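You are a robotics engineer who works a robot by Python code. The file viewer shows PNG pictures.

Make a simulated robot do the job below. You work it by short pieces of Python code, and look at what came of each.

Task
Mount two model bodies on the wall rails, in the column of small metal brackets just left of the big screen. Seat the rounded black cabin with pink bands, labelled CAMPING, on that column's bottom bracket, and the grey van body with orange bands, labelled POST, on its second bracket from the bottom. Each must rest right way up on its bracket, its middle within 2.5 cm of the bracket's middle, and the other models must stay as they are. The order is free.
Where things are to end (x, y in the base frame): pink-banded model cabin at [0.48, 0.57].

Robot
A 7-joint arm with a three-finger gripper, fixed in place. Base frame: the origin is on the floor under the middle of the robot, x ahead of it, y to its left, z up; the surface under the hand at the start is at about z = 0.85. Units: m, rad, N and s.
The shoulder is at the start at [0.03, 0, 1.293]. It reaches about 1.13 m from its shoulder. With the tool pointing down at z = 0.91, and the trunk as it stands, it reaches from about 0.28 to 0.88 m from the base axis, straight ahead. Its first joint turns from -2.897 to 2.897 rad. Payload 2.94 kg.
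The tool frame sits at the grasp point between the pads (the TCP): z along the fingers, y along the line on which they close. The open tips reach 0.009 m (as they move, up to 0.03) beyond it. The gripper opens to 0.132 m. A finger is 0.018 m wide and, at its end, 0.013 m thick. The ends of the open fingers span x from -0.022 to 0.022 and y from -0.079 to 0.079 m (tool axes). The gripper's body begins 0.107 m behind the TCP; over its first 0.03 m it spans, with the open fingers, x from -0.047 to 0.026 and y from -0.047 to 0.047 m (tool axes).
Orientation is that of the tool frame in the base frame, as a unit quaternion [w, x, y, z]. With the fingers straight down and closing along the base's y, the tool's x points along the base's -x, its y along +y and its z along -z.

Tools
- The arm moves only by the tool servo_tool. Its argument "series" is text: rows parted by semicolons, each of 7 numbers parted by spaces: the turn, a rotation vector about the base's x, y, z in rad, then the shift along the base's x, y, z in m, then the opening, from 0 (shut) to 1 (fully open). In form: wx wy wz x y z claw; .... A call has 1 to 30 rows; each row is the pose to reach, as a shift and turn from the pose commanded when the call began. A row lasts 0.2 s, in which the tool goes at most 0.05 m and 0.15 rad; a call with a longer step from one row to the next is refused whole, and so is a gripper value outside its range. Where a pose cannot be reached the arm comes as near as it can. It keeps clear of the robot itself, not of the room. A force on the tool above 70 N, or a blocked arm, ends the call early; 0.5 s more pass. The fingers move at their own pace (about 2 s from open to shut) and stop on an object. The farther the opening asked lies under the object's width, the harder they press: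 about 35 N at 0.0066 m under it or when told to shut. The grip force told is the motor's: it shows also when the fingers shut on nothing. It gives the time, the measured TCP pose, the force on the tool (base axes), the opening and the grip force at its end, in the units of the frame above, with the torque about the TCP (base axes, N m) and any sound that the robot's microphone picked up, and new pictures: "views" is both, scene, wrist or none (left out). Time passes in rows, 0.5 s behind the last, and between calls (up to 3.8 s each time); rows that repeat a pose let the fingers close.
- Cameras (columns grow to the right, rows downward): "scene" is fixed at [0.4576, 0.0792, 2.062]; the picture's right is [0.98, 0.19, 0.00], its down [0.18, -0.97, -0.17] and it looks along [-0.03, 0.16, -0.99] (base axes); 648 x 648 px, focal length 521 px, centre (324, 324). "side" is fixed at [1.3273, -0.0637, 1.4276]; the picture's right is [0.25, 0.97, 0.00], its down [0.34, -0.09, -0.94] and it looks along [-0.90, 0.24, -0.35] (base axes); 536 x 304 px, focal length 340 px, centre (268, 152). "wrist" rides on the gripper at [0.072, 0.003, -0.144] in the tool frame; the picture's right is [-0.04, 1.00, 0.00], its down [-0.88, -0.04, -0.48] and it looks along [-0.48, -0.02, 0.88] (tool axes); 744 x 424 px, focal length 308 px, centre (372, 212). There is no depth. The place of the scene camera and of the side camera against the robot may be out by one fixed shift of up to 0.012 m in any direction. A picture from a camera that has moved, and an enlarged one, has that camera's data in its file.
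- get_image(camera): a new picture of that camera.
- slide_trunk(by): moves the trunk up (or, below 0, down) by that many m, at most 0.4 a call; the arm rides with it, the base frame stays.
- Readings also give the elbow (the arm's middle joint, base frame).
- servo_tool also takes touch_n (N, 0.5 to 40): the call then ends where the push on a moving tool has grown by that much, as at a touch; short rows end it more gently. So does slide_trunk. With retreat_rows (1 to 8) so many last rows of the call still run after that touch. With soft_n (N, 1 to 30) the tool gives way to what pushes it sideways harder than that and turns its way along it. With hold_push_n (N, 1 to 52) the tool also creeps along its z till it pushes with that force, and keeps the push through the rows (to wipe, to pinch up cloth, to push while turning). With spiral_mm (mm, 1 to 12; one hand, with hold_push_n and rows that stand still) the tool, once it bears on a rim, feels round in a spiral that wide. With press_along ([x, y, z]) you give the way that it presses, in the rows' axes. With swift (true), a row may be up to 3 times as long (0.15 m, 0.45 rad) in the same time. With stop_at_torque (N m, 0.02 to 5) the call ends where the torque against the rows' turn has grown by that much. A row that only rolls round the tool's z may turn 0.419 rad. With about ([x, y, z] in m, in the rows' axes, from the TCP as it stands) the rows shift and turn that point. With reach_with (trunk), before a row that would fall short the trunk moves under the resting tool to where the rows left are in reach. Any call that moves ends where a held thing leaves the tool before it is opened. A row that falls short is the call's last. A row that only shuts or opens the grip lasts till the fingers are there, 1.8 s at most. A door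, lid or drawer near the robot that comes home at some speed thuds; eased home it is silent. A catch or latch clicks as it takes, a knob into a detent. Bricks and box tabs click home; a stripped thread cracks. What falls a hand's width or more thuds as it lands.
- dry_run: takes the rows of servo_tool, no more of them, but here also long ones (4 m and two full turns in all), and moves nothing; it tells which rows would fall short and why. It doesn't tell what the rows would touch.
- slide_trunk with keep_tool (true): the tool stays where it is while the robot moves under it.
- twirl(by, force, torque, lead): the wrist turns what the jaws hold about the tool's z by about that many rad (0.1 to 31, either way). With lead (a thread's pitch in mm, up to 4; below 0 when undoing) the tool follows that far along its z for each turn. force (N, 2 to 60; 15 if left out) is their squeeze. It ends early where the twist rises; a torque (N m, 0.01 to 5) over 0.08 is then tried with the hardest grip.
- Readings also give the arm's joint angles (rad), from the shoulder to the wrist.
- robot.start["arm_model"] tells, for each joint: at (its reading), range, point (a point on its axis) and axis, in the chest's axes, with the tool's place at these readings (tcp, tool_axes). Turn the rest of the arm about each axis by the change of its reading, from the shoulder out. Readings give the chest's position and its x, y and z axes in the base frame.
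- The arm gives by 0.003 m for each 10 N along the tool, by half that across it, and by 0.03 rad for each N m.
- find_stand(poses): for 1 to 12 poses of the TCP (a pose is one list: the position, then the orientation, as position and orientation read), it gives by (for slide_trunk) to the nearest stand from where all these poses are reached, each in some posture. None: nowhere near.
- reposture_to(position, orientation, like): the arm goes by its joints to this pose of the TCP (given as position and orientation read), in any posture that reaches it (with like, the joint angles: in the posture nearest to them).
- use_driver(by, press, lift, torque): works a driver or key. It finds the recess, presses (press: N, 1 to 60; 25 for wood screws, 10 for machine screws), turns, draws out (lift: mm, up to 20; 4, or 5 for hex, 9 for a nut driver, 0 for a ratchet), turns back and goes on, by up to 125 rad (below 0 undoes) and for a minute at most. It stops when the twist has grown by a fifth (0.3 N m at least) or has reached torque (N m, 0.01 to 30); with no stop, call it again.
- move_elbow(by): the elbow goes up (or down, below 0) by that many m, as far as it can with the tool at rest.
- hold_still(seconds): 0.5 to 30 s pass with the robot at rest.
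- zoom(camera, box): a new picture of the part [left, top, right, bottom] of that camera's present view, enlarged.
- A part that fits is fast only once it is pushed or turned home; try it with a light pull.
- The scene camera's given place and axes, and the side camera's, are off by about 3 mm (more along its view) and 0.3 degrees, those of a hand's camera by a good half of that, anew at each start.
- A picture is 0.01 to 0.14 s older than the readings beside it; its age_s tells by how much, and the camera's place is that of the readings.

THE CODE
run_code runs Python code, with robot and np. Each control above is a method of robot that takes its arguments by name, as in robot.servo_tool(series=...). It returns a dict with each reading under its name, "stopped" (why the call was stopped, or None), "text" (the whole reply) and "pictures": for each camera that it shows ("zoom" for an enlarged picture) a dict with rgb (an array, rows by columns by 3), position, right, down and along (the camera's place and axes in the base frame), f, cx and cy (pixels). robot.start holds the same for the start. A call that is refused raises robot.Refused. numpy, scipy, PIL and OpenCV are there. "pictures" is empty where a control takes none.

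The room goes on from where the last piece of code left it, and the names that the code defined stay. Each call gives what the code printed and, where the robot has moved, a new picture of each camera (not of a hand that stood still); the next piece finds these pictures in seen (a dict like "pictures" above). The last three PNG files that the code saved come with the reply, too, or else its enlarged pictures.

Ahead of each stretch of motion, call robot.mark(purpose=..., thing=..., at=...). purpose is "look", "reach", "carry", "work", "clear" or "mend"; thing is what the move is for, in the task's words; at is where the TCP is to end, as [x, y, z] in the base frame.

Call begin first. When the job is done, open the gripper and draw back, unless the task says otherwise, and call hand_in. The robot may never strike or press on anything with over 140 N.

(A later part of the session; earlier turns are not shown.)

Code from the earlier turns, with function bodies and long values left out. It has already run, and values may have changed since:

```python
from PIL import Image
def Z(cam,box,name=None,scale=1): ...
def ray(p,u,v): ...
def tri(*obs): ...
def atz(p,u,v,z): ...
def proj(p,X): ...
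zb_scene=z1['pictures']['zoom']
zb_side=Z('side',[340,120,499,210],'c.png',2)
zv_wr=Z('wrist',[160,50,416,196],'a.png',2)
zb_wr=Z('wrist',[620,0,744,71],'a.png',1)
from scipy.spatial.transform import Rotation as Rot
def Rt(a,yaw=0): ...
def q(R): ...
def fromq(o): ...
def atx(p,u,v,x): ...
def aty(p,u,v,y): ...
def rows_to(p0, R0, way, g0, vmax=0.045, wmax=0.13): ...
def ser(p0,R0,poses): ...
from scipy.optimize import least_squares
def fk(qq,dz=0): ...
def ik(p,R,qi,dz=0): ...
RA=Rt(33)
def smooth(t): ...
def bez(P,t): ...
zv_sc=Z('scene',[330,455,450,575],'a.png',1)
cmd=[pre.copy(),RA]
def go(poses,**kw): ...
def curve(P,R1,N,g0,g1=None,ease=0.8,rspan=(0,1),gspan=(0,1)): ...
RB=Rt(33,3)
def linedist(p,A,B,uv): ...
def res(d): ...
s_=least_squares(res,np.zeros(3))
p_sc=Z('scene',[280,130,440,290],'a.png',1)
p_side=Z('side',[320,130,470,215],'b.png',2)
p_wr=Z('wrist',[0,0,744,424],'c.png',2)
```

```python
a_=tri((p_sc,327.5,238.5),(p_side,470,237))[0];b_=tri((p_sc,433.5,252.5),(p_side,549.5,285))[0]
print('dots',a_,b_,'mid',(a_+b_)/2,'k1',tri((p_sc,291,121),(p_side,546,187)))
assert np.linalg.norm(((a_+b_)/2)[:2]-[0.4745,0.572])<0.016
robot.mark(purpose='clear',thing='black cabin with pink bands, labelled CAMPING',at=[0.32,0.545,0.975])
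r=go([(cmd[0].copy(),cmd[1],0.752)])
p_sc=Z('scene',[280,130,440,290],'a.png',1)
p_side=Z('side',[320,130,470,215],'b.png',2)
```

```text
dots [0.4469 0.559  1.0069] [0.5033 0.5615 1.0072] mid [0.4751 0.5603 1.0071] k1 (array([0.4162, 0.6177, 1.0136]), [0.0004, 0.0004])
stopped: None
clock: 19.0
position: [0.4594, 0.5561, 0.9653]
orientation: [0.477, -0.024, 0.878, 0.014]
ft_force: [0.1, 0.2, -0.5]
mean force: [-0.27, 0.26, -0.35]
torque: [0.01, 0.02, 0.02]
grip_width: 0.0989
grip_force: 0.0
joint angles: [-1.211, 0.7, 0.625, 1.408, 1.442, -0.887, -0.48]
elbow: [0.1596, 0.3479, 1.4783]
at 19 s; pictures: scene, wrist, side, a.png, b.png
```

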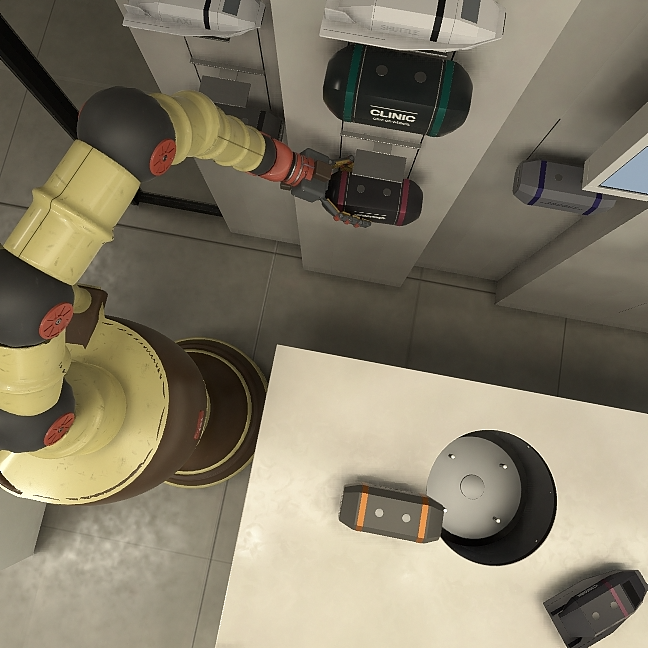

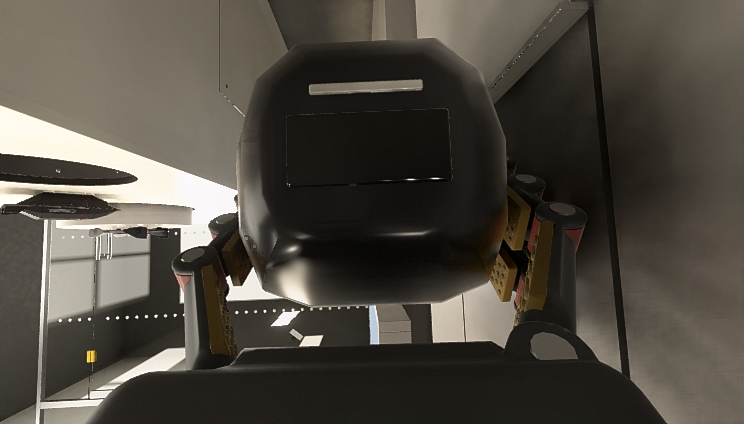

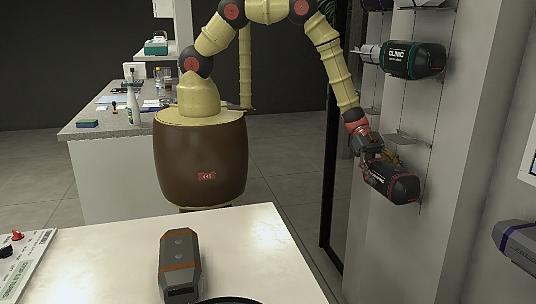

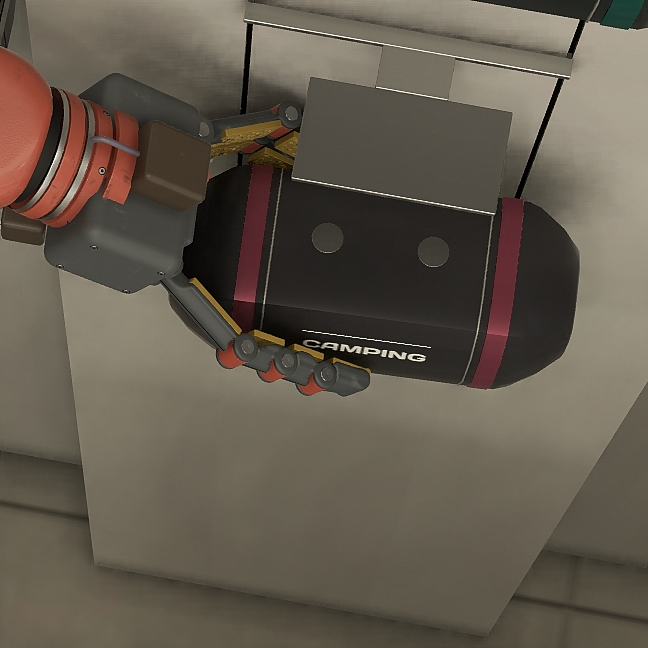

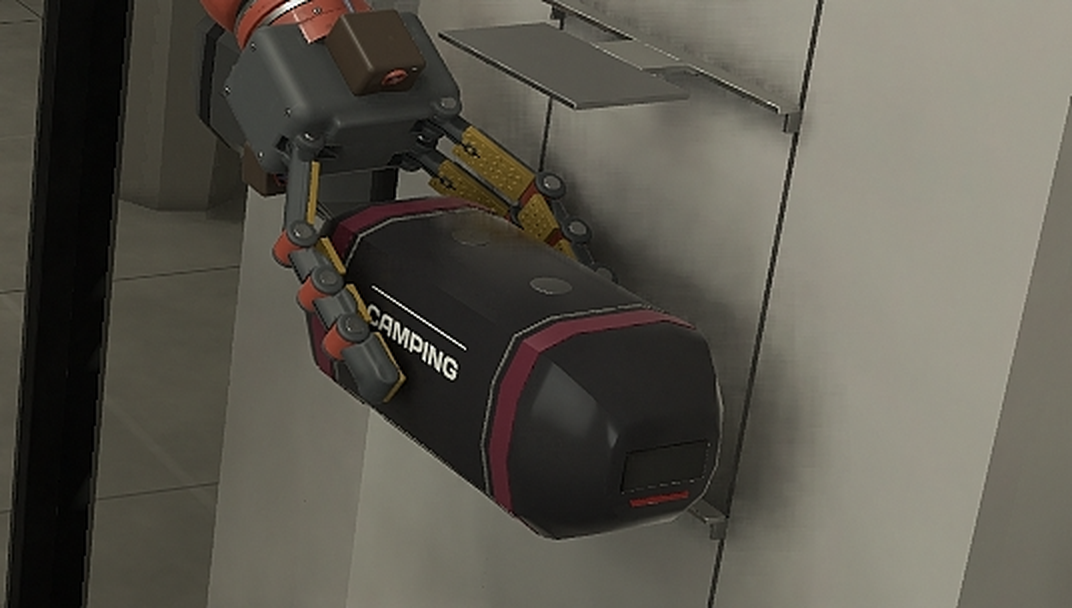

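```python
p0=cmd[0].copy();Rc=cmd[1]
ax=np.array([-np.cos(np.radians(2.8)),-np.sin(np.radians(2.8)),0.42])
out=[(p0+ax*s,Rc,0.752) for s in (0.005,0.015,0.03,0.047,0.066,0.087,0.11,0.133)]
pe=out[-1][0]
GV=np.array([0.6235,-0.0964,0.9005]);preV=np.array([0.608,-0.0964,0.985])
P_=[pe,pe+[-0.035,-0.01,0.012],pe+[-0.03,-0.16,0.012],[0.47,0.15,1.05],[0.57,-0.085,1.05],preV]
nxt=curve(P_,RA,20,0.752,0.92,ease=0.62,rspan=(0.1,0.8),gspan=(0.2,0.8))
for p,_,g in nxt: print(p,round(g,2))
d=robot.dry_run(series=ser(cmd[0],cmd[1],out+nxt))['text'];print(d)
```

```text
[0.3156 0.5375 1.0253] 0.75
[0.3124 0.5145 1.0282] 0.75
[0.3152 0.4857 1.0304] 0.75
[0.3225 0.4528 1.0324] 0.75
[0.3336 0.4165 1.0342] 0.75
[0.3478 0.3777 1.0358] 0.77
[0.3647 0.337  1.0372] 0.78
[0.3837 0.2949 1.0384] 0.8
[0.4041 0.252  1.0393] 0.82
[0.4257 0.2088 1.0397] 0.84
[0.4479 0.166  1.0396] 0.85
[0.4701 0.124  1.0388] 0.87
[0.4922 0.0834 1.0372] 0.89
[0.5135 0.0449 1.0346] 0.91
[0.5338 0.009  1.0309] 0.92
[ 0.5528 -0.0234  1.0257] 0.92
[ 0.5701 -0.0516  1.0187] 0.92
[ 0.5856 -0.0743  1.0095] 0.92
[ 0.5986 -0.0899  0.9979] 0.92
[ 0.608  -0.0964  0.985 ] 0.92
would fall short: row 10 (row 10: the arm would meet the robot's body; short by 0.02 m and 0.0 rad; another posture of the arm reaches the last pose; with reach_with the robot looks for a place from which the rows are in reach)
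at 19 s; pictures: scene, wrist, side
```

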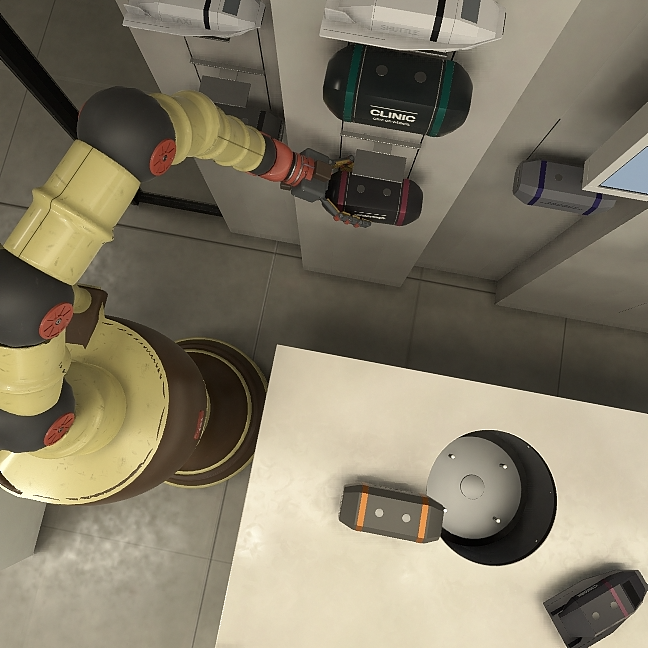

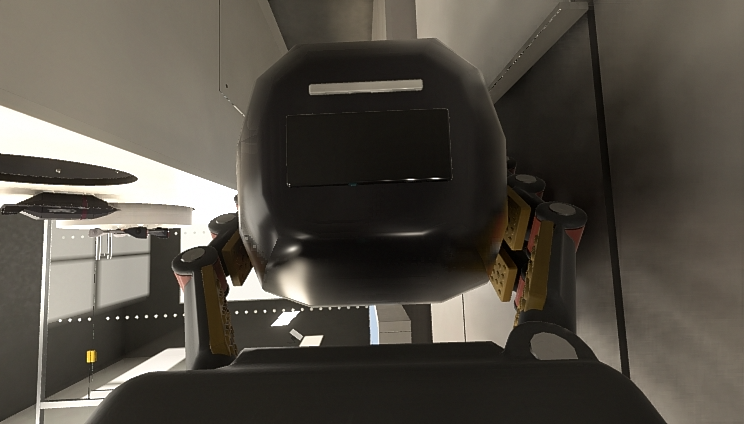

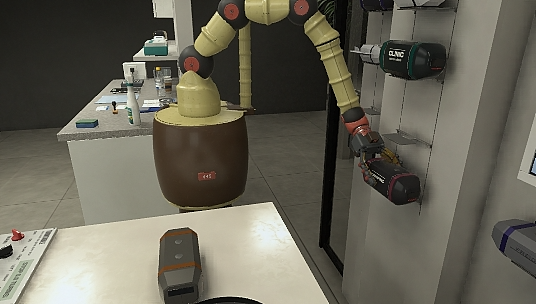

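```python
def pitch(R,deg): return R*Rot.from_rotvec([0,np.radians(deg),0])
print((pitch(Rt(33),10)*Rt(43).inv()).magnitude())
ax=np.array([-np.cos(np.radians(2.8)),-np.sin(np.radians(2.8)),0.5])
S=(0.005,0.015,0.03,0.047,0.066,0.087,0.108,0.126)
out=[(p0+ax*s,pitch(Rc,12*max(0,s-0.03)/0.096),0.752) for s in S]
pe=out[-1][0]
save=list(cmd);cmd[1]=out[-1][1]
P_=[pe,pe+[-0.025,-0.015,0.014],pe+[-0.01,-0.16,0.012],[0.49,0.17,1.05],[0.57,-0.085,1.05],preV]
nxt=curve(P_,RA,20,0.752,0.92,ease=0.62,rspan=(0.15,0.85),gspan=(0.2,0.8))
cmd[:]=save
for p,_,g in (out+nxt)[6:15]: print(p,round(g,2))
d=robot.dry_run(series=ser(cmd[0],cmd[1],out+nxt))['text'];print(d)
if d.startswith('every row'):
    robot.mark(purpose='clear',thing='black cabin with pink bands, labelled CAMPING',at=pe.tolist())
    r=go(out)
    if not r['stopped']:
        robot.mark(purpose='reach',thing='grey van body with orange bands, labelled POST',at=GV.tolist())
        r=go(nxt)
    p_sc=Z('scene',[280,130,440,290],'a.png',1)
    p_side=Z('side',[320,130,470,215],'b.png',2)
    p_wr=Z('wrist',[0,0,744,424],'c.png',2)
```

```text
0.0
[0.3512 0.5509 1.0194] 0.75
[0.3333 0.55   1.0284] 0.75
[0.3263 0.5358 1.0331] 0.75
[0.3263 0.5128 1.036 ] 0.75
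[0.3312 0.4847 1.038 ] 0.75
[0.3401 0.4526 1.0395] 0.75
[0.3522 0.4173 1.0408] 0.75
[0.3671 0.3794 1.0418] 0.77
[0.3842 0.3394 1.0425] 0.78
every row is in reach
stopped: None
clock: 21.8
position: [0.3341, 0.5481, 1.0296]
orientation: [0.382, -0.027, 0.924, 0.011]
ft_force: [0.0, 0.0, -0.9]
torque: [-0.02, 0.02, 0.04]
grip_width: 0.0989
grip_force: 0.0
joint angles: [-1.363, 0.483, 0.546, 1.637, 1.796, -0.777, -0.675]
elbow: [0.0941, 0.3135, 1.5701]
stopped: None
clock: 27.0
position: [0.6071, -0.0965, 0.985]
orientation: [0.475, 0.0, 0.88, 0.0]
ft_force: [-0.4, 0.9, -0.2]
torque: [-0.02, -0.02, -0.02]
grip_width: 0.122
grip_force: 0.1
joint angles: [0.271, 0.164, 1.121, 1.714, -0.298, -0.857, 0.049]
elbow: [0.2826, -0.0704, 1.5367]
at 27 s; pictures: scene, wrist, side, a.png, b.png, c.png
```

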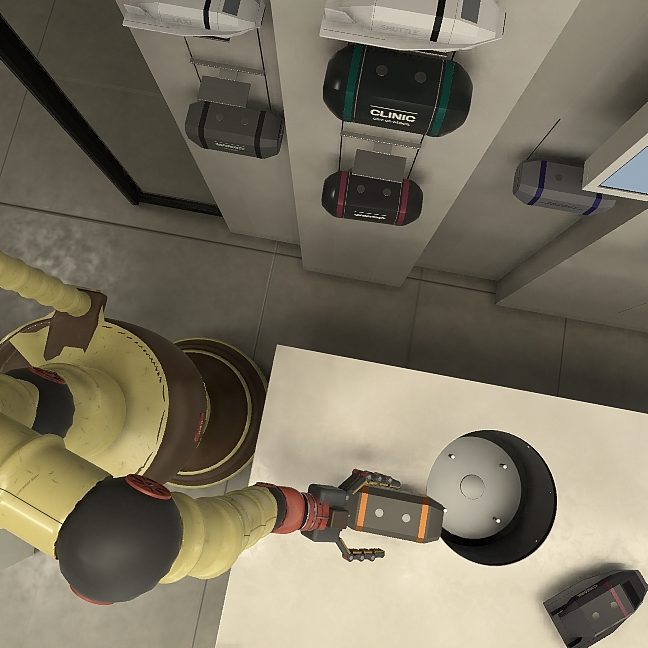

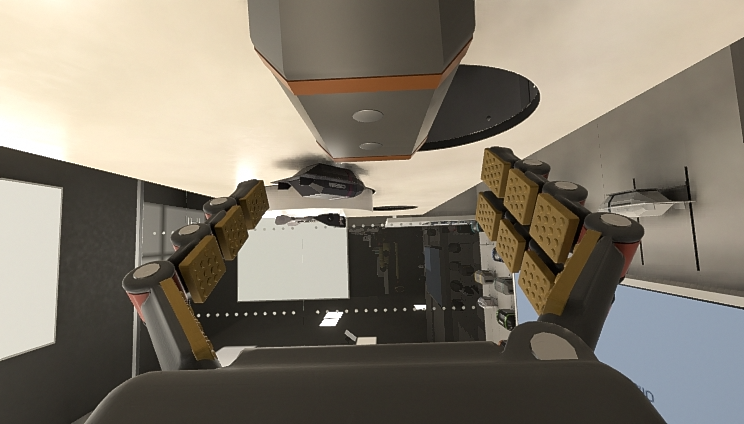

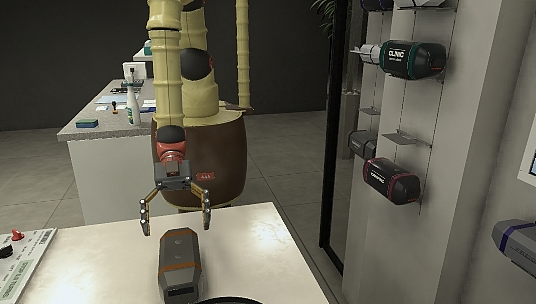

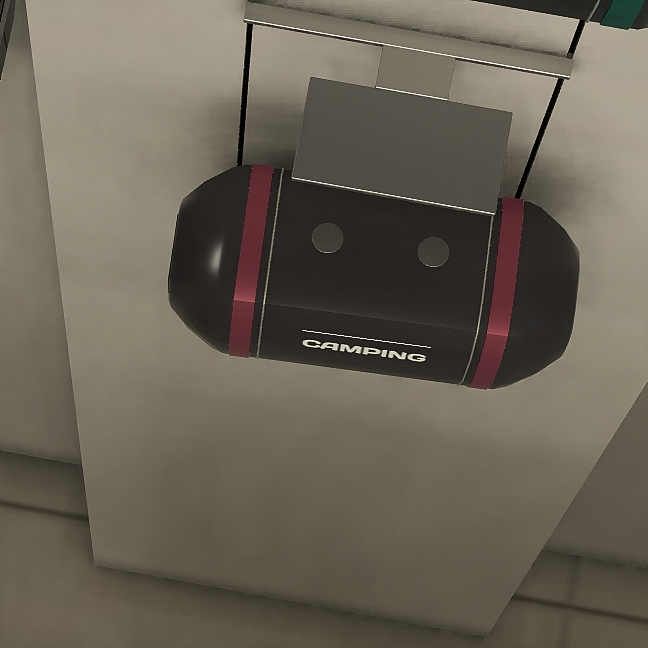

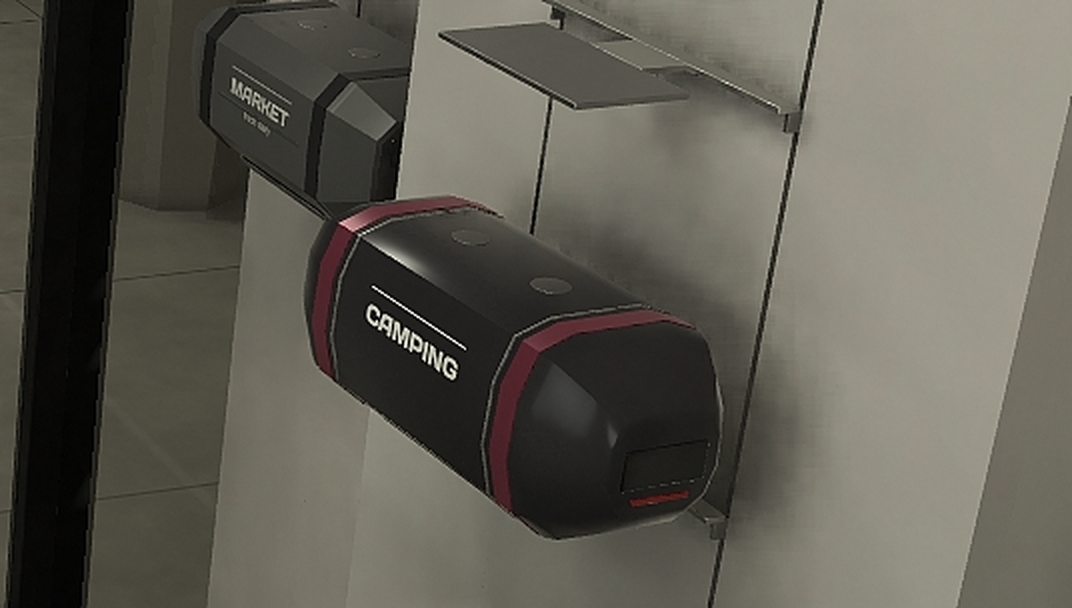

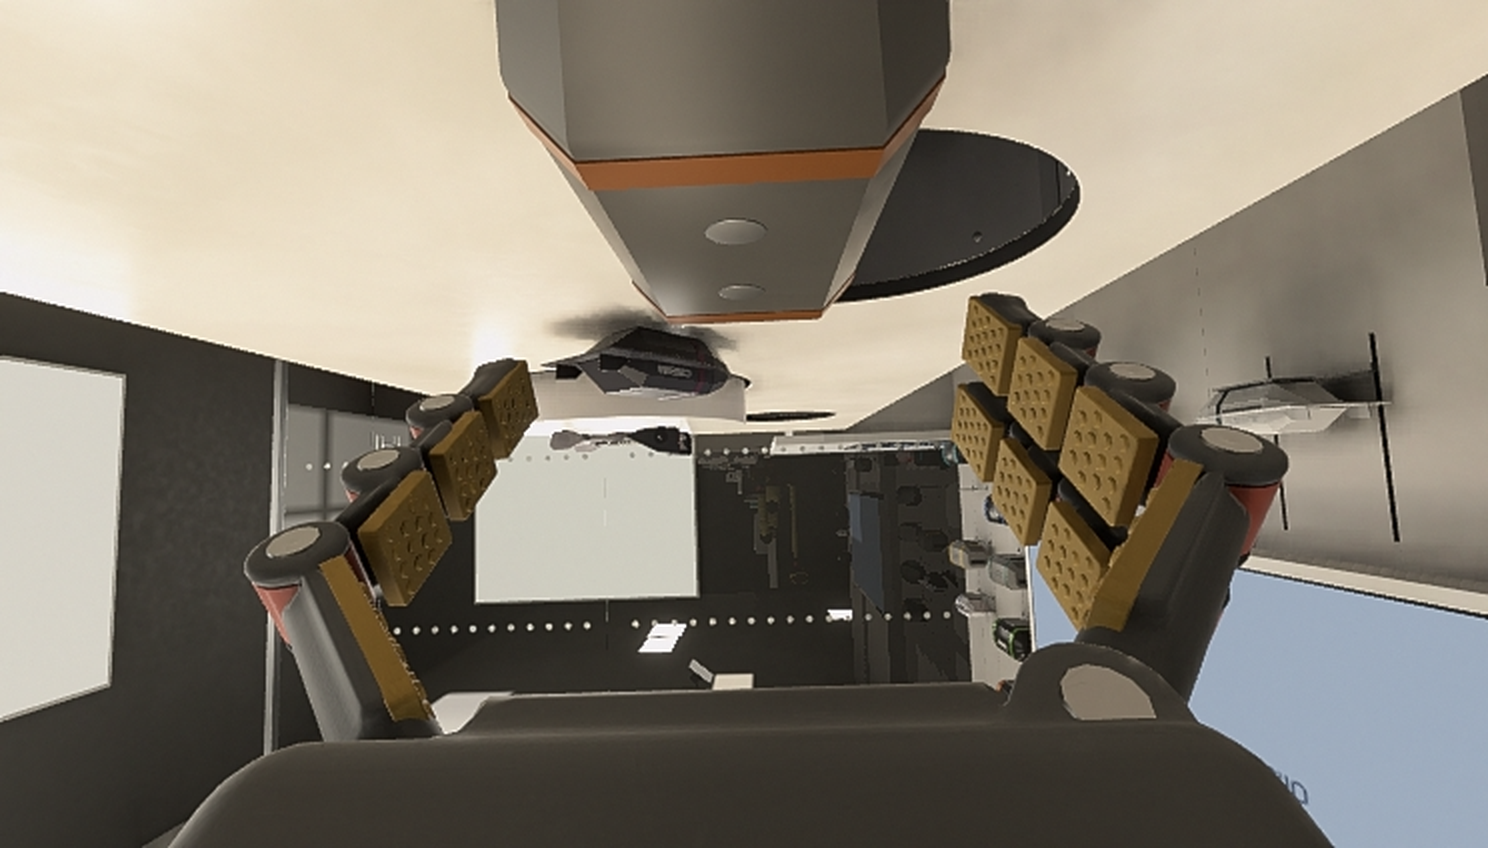

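```python
a_=tri((zv_sc,266,312),(p_wr,735.5,231),(zv_wr,677,377));b_=tri((zv_sc,412,340.5),(p_wr,742,291.5),(zv_wr,713,570))
print(a_,b_);VC=(a_[0]+b_[0])/2;print(VC)
assert np.linalg.norm(VC-[0.635,-0.0964,0.9375])<0.005
GV=np.array([VC[0]-0.012,VC[1],0.9005]);y=VC[1]
robot.mark(purpose='reach',thing='grey van body with orange bands, labelled POST',at=GV.tolist())
r=go([([0.612,y,0.965],RA,0.92),([0.616,y,0.941],RA,0.89),([0.620,y,0.920],RA,0.86),(GV+[-0.001,0,0.007],RA,0.83),(GV,RA,0.83)])
if not r['stopped'] and np.linalg.norm(r['ft_force'])<4:
    r=go([(GV,RA,0.0)])
    Tg=np.array(r['position']);Rg=fromq(r['orientation'])
    w_grip=robot.get_image(camera='wrist')['pictures']['wrist']['rgb'].copy()
    if r['grip_force']>25 and 0.085<r['grip_width']<0.095:
        robot.mark(purpose='carry',thing='grey van body with orange bands, labelled POST',at=[0.464,0.557,1.152])
        r=go([(GV+[0,0,0.006],RA,0),(GV+[-0.001,0,0.02],RA,0),(GV+[-0.003,0.003,0.038],RA,0)])
    Image.fromarray(np.vstack([w_grip,robot.get_image(camera='wrist')['pictures']['wrist']['rgb']])).save('a.png')
l_side=Z('side',[90,180,309,304],'b.png',2)
l_sc=Z('scene',[310,435,470,595],'c.png',1)
```

```text
(array([ 0.6078, -0.0988,  0.9357]), [0.0015, 0.0003, 0.0014]) (array([ 0.664 , -0.0988,  0.9353]), [0.0015, 0.0003, 0.0014])
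[ 0.6359 -0.0988  0.9355]
stopped: None
clock: 28.5
position: [0.623, -0.0996, 0.8998]
orientation: [0.476, 0.001, 0.879, 0.0]
ft_force: [0.3, -0.7, 0.3]
torque: [-0.03, 0.02, 0.02]
grip_width: 0.1101
grip_force: 0.1
joint angles: [0.267, 0.394, 1.169, 1.51, -0.279, -0.932, 0.023]
elbow: [0.3297, -0.0824, 1.4591]
stopped: None
clock: 29.9
position: [0.6231, -0.0997, 0.8999]
orientation: [0.475, 0.001, 0.88, 0.0]
ft_force: [-0.1, -0.2, 1.7]
mean force: [-0.08, 0.73, 1.02]
torque: [-0.05, -0.12, -0.01]
grip_width: 0.0921
grip_force: 34.5
joint angles: [0.269, 0.394, 1.168, 1.51, -0.281, -0.929, 0.024]
elbow: [0.3297, -0.0824, 1.4591]
stopped: None
clock: 31.0
position: [0.6209, -0.0971, 0.9386]
orientation: [0.474, 0.0, 0.88, 0.0]
ft_force: [0.2, 0.3, -2.2]
torque: [-0.03, 0.01, 0.01]
grip_width: 0.0921
grip_force: 34.5
joint angles: [0.262, 0.291, 1.148, 1.597, -0.283, -0.892, 0.035]
elbow: [0.3082, -0.0756, 1.4949]
at 31 s; pictures: scene, wrist, side, a.png, b.png, c.png
```

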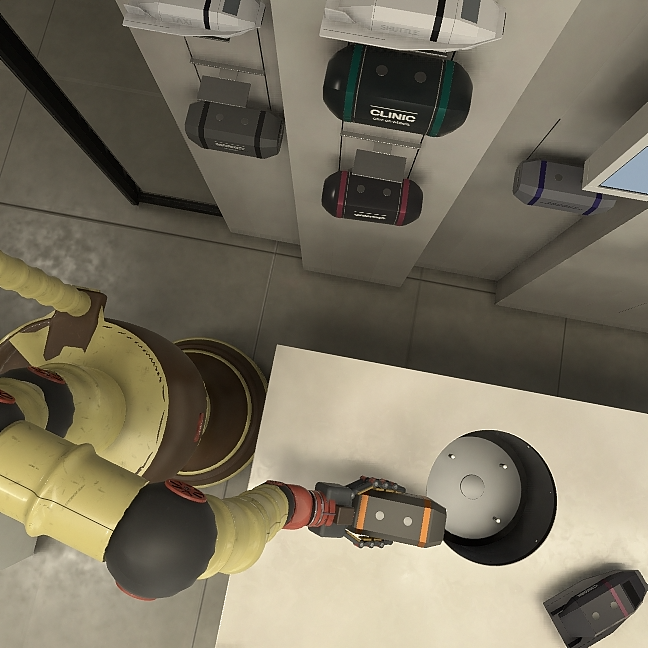

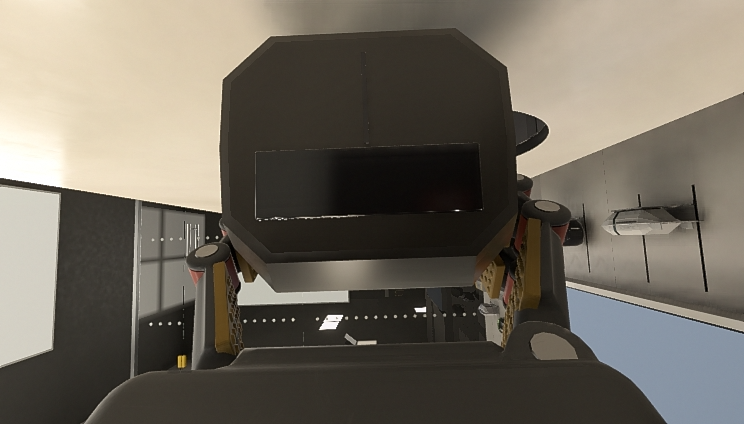

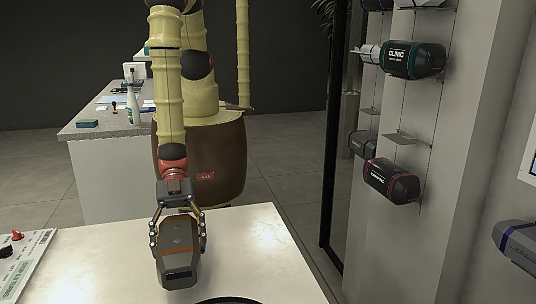

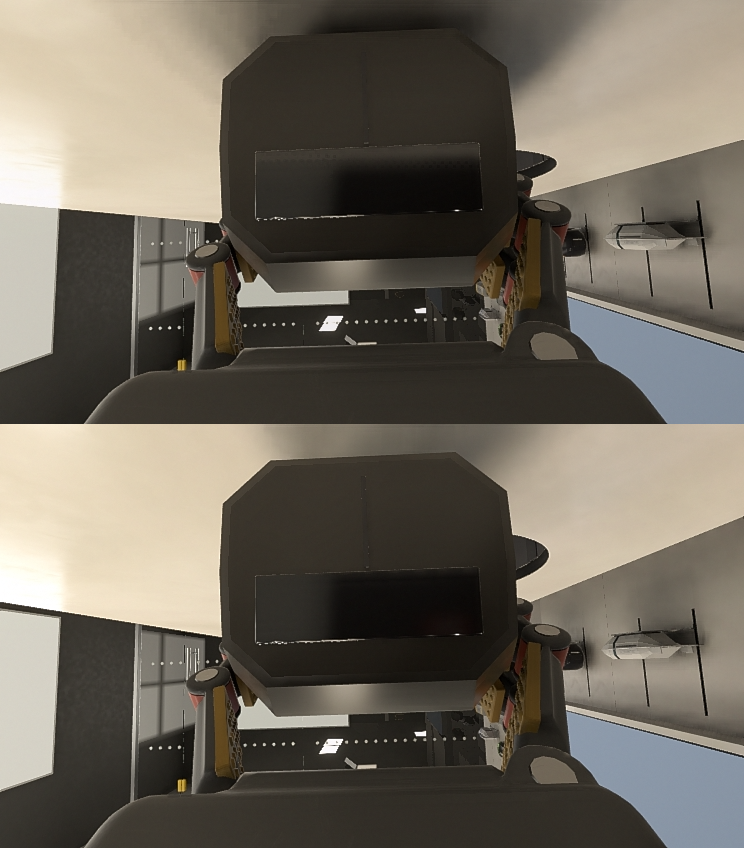

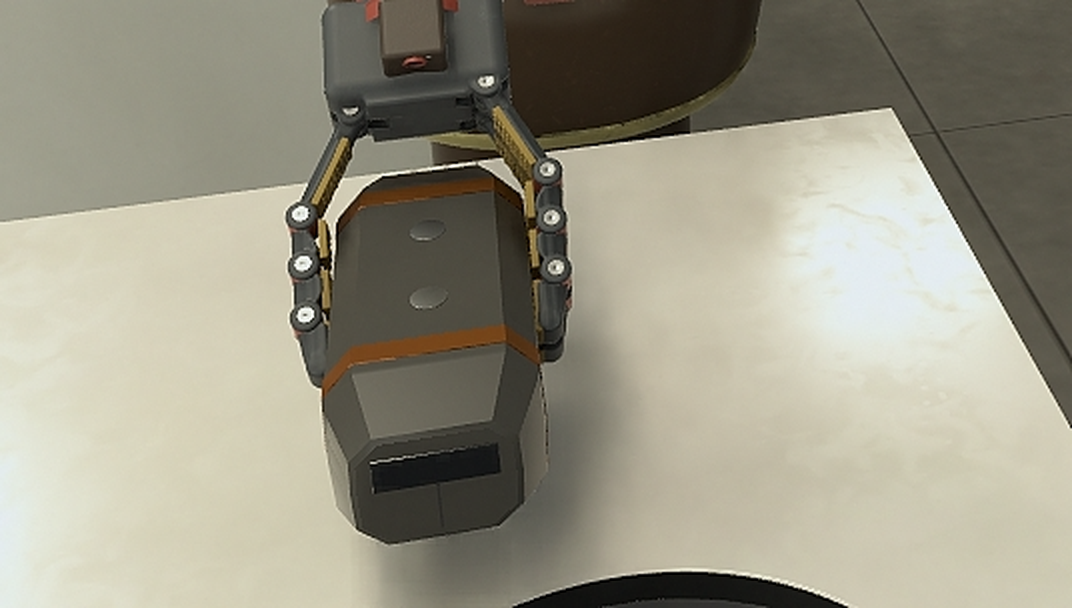

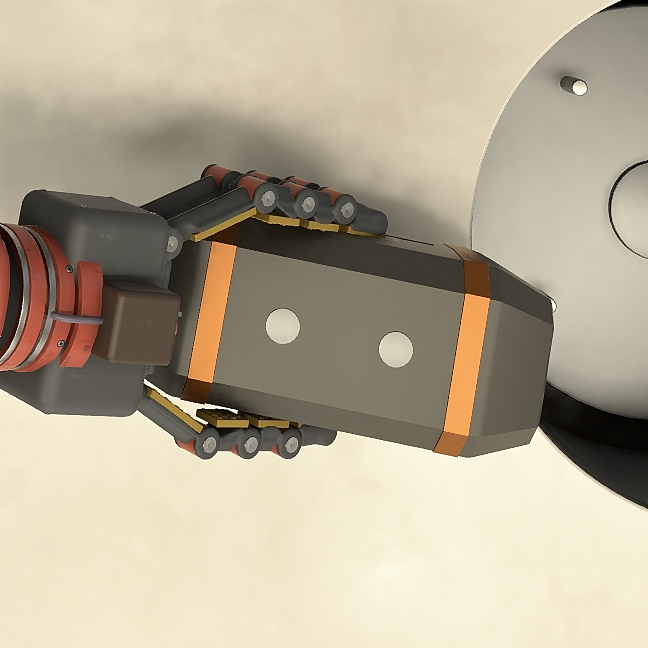

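```python
RV=Rt(33.35,3)
ps=curve([cmd[0],[0.60,-0.05,1.08],[0.47,0.22,1.18],[0.464,0.42,1.17],[0.464,0.535,1.167]],RV,20,0,ease=0.75)
for p,_,g in ps[-8:]:print(p)
d=robot.dry_run(series=ser(cmd[0],cmd[1],ps))['text'];print(d,max(np.linalg.norm(a[0]-b[0]) for a,b in zip(ps[:-1],ps[1:])))
if max(np.linalg.norm(a[0]-b[0]) for a,b in zip(ps[:-1],ps[1:]))>0.049:
    ps=curve([cmd[0],[0.60,-0.05,1.08],[0.47,0.22,1.18],[0.464,0.42,1.17],[0.464,0.535,1.167]],RV,22,0,ease=0.75)
if d.startswith('every row'):
    r=go(ps)
    p_sc=Z('scene',[280,80,440,240],'a.png',1)
    p_side=Z('side',[310,60,486,160],'b.png',2)
    p_wr=Z('wrist',[0,0,744,424],'c.png',2)
```

```text
[0.4832 0.3194 1.1592]
[0.4759 0.3635 1.164 ]
[0.4706 0.4047 1.1669]
[0.4671 0.4421 1.1681]
[0.4652 0.4747 1.1683]
[0.4643 0.5016 1.1679]
[0.464  0.522  1.1674]
[0.464 0.535 1.167]
every row is in reach 0.049821062404692834
stopped: None
clock: 36.5
position: [0.4642, 0.5338, 1.1666]
orientation: [0.472, -0.023, 0.881, 0.013]
ft_force: [-0.4, 0.3, -1.6]
torque: [0.01, 0.02, -0.02]
grip_width: 0.0921
grip_force: 34.2
joint angles: [-1.189, 0.353, 0.483, 1.649, 1.642, -0.859, -0.808]
elbow: [0.1296, 0.2489, 1.623]
at 37 s; pictures: scene, wrist, side, a.png, b.png, c.png
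```

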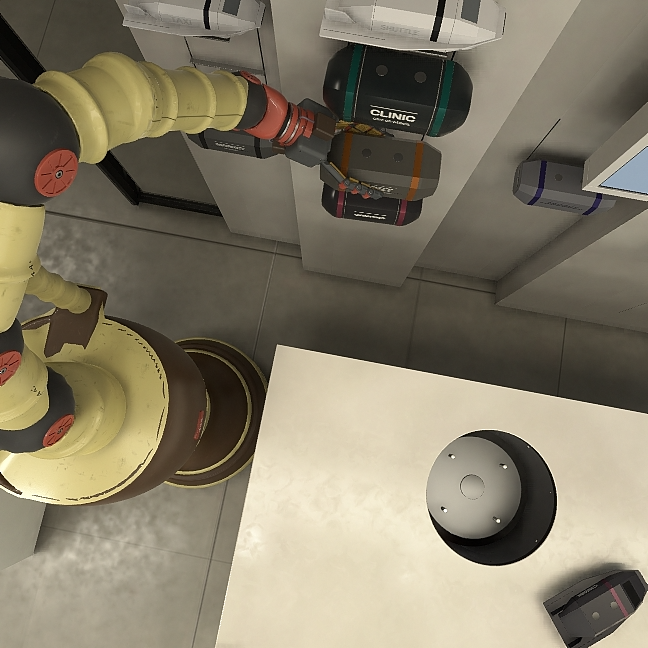

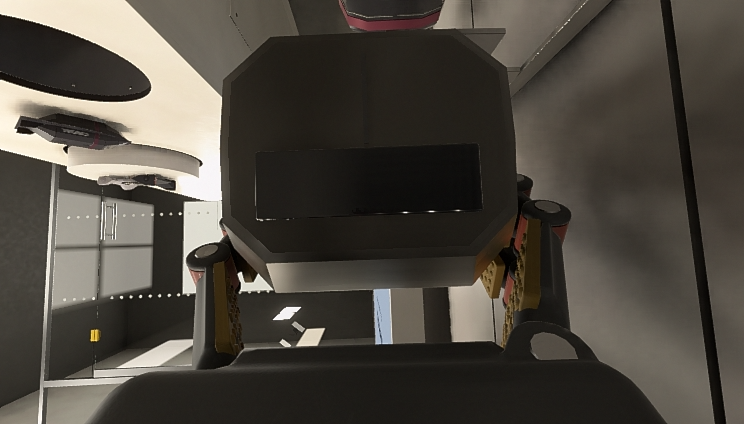

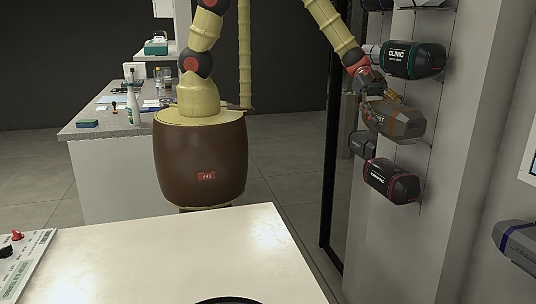

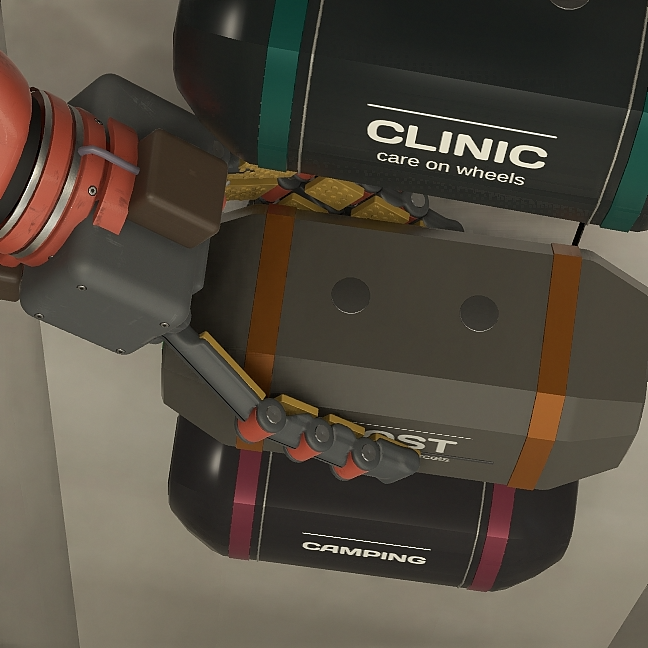

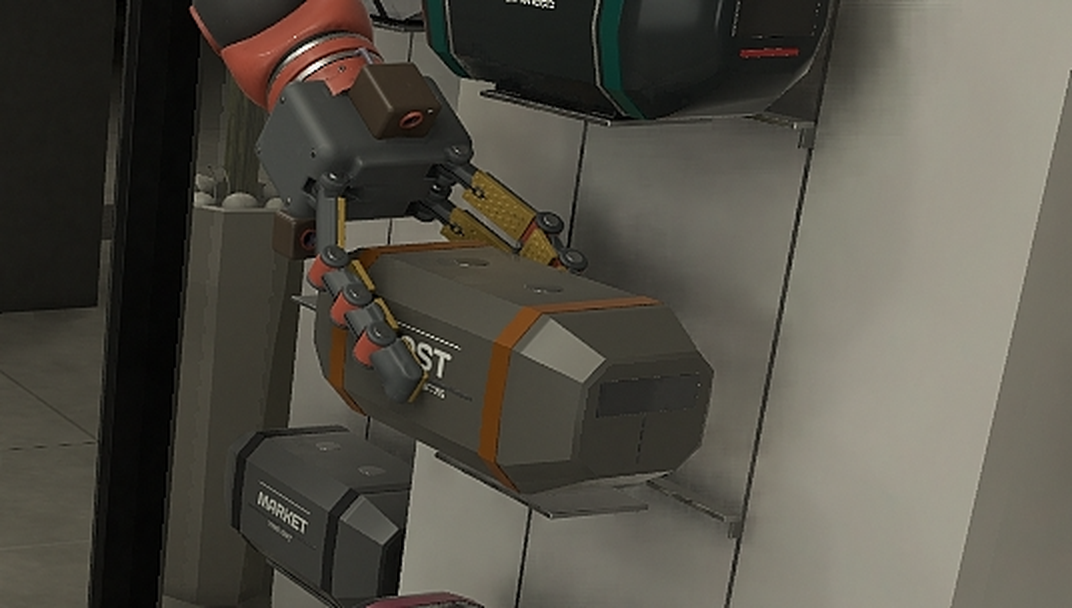

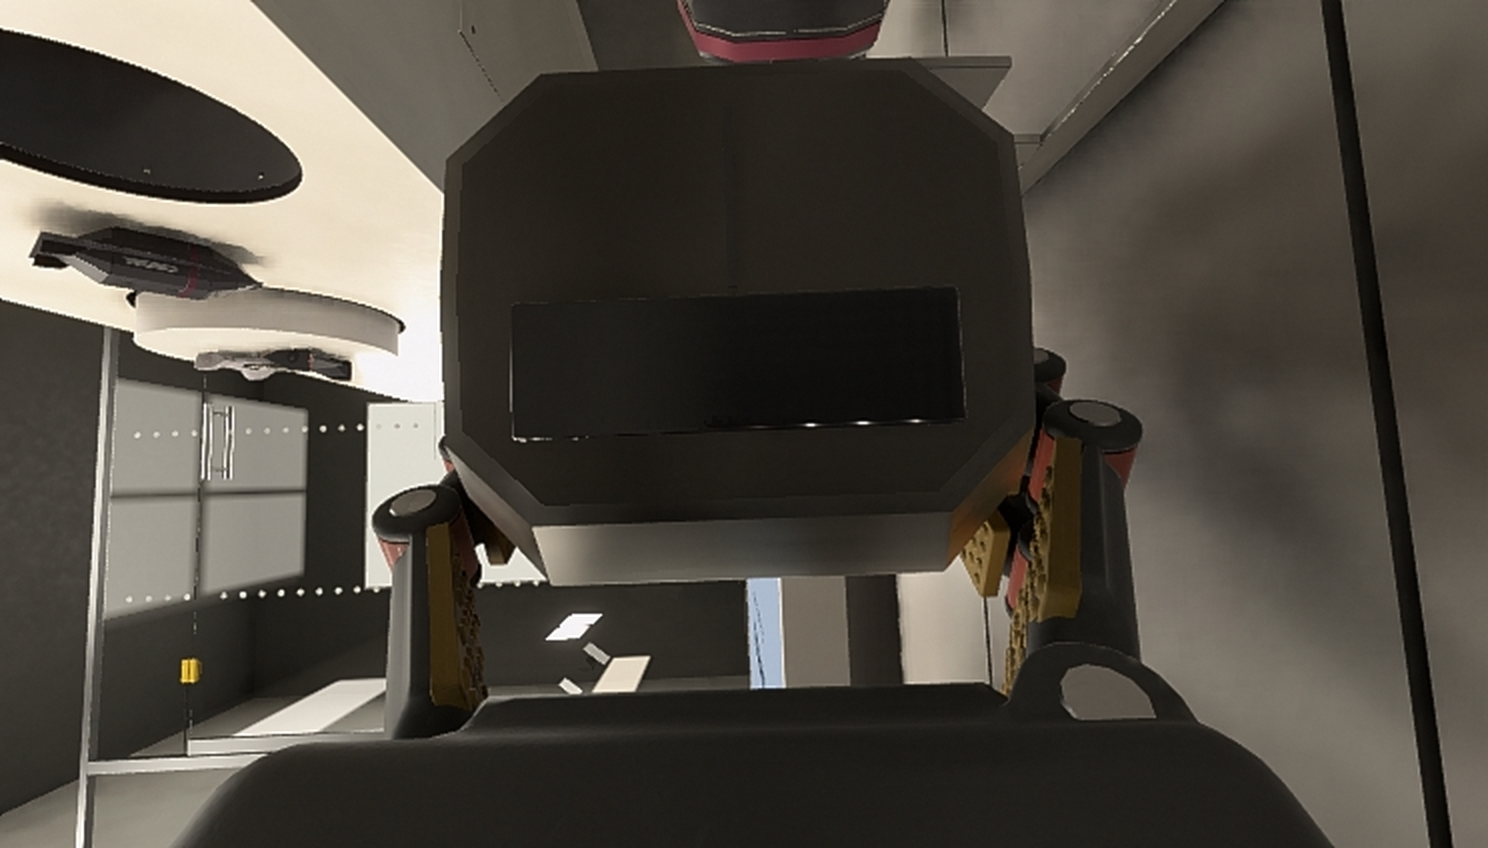

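```python
a_=tri((p_sc,351,295.5),(p_side,470,262))[0];b_=tri((p_sc,479,313.5),(p_side,543,288))[0];m=(a_+b_)/2
print('dots',a_,b_,m,'rail',atx(p_wr,1384,424,0.389))
assert abs(m[0]-0.475)<0.006 and abs(m[1]-0.539)<0.004
X=0.4645;Y=0.5555
robot.mark(purpose='carry',thing='grey van body with orange bands, labelled POST',at=[X,Y,1.152])
r=go([([X,0.545,1.165],RV,0),([X,0.553,1.161],RV,0),([X,Y,1.157],RV,0)]+[([X,Y,z],RV,0) for z in np.arange(1.155,1.1425,-0.002)],touch_n=3)
p_sc=Z('scene',[290,80,450,240],'a.png',1)
p_side=Z('side',[310,60,486,160],'b.png',2)
```

```text
dots [0.4469 0.5371 1.204 ] [0.5032 0.5395 1.2036] [0.475  0.5383 1.2038] rail [0.389  0.622  1.1838]
stopped: stopped in row 9: the force on the tool changed by as much as was asked; the commanded pose now lies on the row's line, as far along as the tool got
clock: 39.2
position: [0.4646, 0.5565, 1.1502]
orientation: [0.474, -0.023, 0.88, 0.013]
ft_force: [-0.9, 0.0, 0.8]
torque: [0.01, -0.07, 0.0]
grip_width: 0.0921
grip_force: 34.5
joint angles: [-1.201, 0.417, 0.478, 1.592, 1.649, -0.869, -0.805]
elbow: [0.1344, 0.2727, 1.6055]
stopped in row 9: the force on the tool changed by as much as was asked; the commanded pose now lies on the row's line, as far along as the tool got
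at 39 s; pictures: scene, wrist, side, a.png, b.png
```

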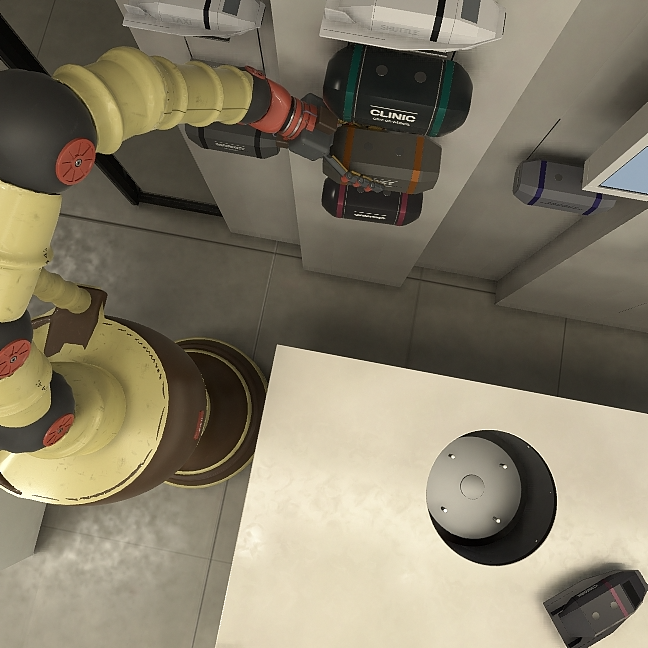

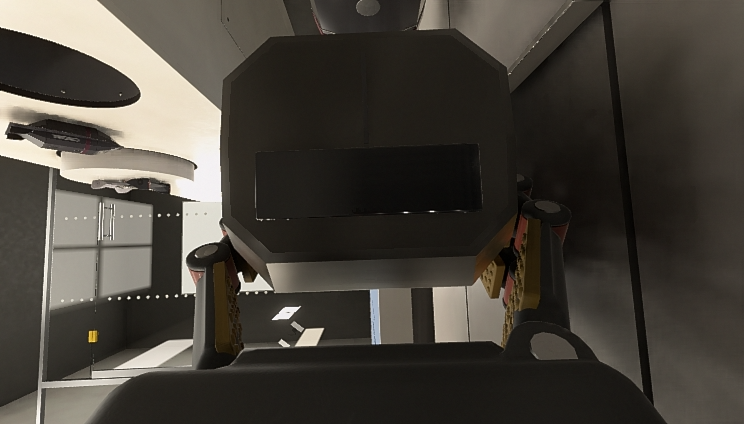

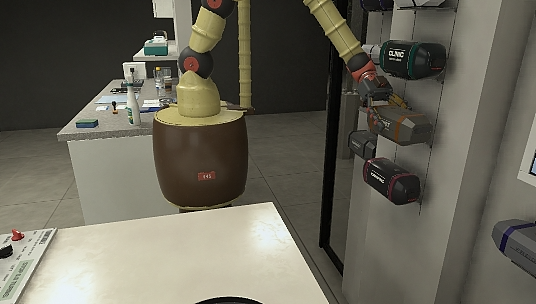

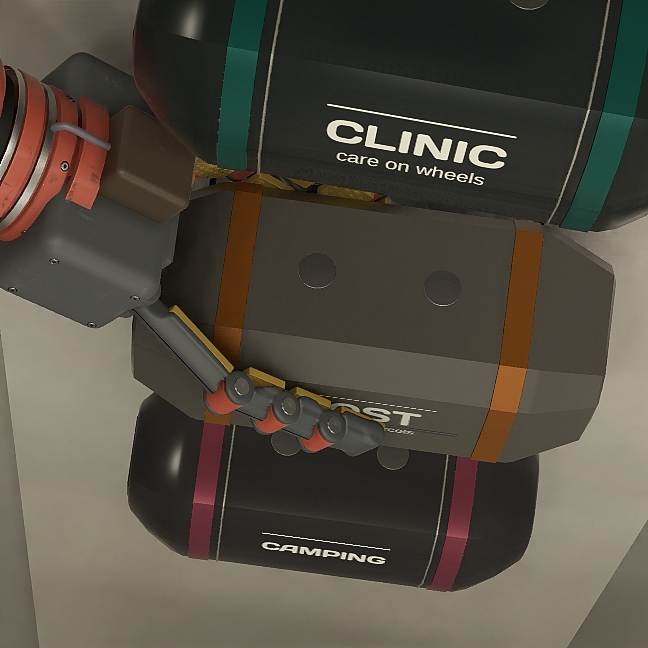

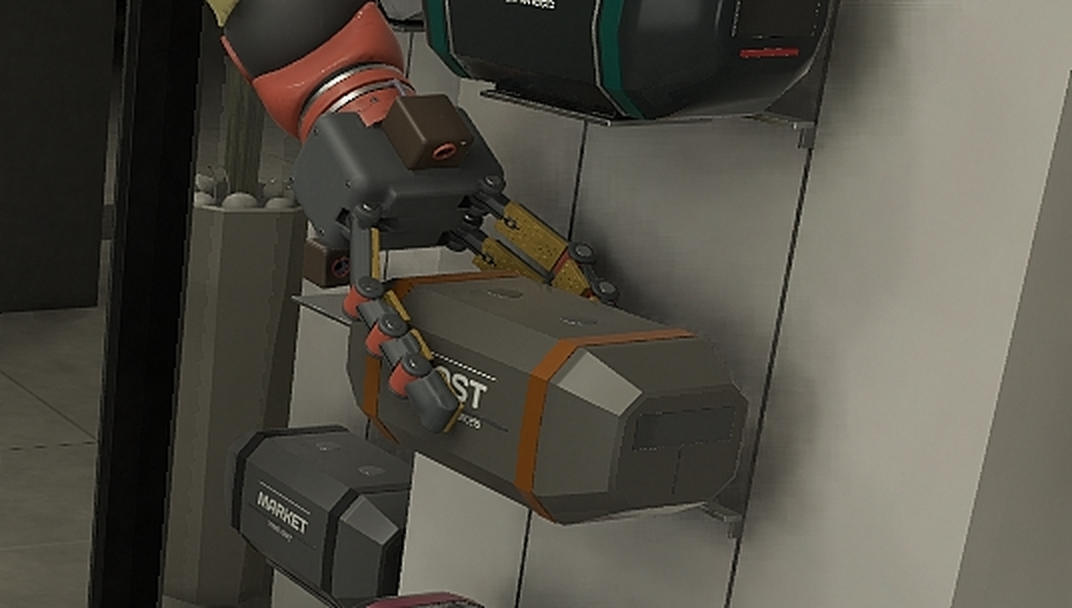

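```python
a_=tri((p_sc,317.5,270.5),(p_side,504,293))[0];b_=tri((p_sc,443,288),(p_side,578,320.5))[0];m=(a_+b_)/2
print('dots',a_,b_,m,np.degrees(np.arctan2(*(b_-a_)[[1,0]])))
assert np.linalg.norm(m[:2]-[0.4751,0.5719])<0.016
robot.mark(purpose='clear',thing='grey van body with orange bands, labelled POST',at=[0.345,0.40,1.22])
r=go([(cmd[0].copy(),cmd[1],0.752)])
p0=cmd[0].copy();Rc=cmd[1]
ax=np.array([-np.cos(np.radians(2.5)),-np.sin(np.radians(2.5)),0.48])
S=(0.005,0.015,0.03,0.047,0.066,0.087,0.108,0.126)
out=[(p0+ax*s,pitch(Rc,12*max(0,s-0.03)/0.096),0.752) for s in S]
pe=out[-1][0];Re=out[-1][1]
out+=[(pe+[-0.008,-0.014,0.005],Re,0.752),(pe+[-0.009,-0.04,0.008],Re,0.78),(pe+[-0.005,-0.075,0.009],Re,0.86),(pe+[0.001,-0.11,0.009],Re,0.94),(pe+[0.005,-0.138,0.009],Re,1),([0.345,0.40,1.22],Re,1)]
print(robot.dry_run(series=ser(cmd[0],cmd[1],out))['text'])
p_side=Z('side',[310,60,486,160],'b.png',2)
```

```text
dots [0.4476 0.5583 1.1874] [0.5039 0.5606 1.187 ] [0.4758 0.5595 1.1872] 2.408310725169133
stopped: None
clock: 39.9
position: [0.4643, 0.5544, 1.1505]
orientation: [0.474, -0.023, 0.88, 0.013]
ft_force: [0.9, 0.3, 0.5]
mean force: [0.08, 0.22, -0.23]
torque: [0.01, 0.02, -0.03]
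grip_width: 0.099
grip_force: 0.1
joint angles: [-1.203, 0.417, 0.476, 1.593, 1.651, -0.869, -0.806]
elbow: [0.1344, 0.2727, 1.6055]
every row is in reach
at 40 s; pictures: scene, wrist, side, b.png
```

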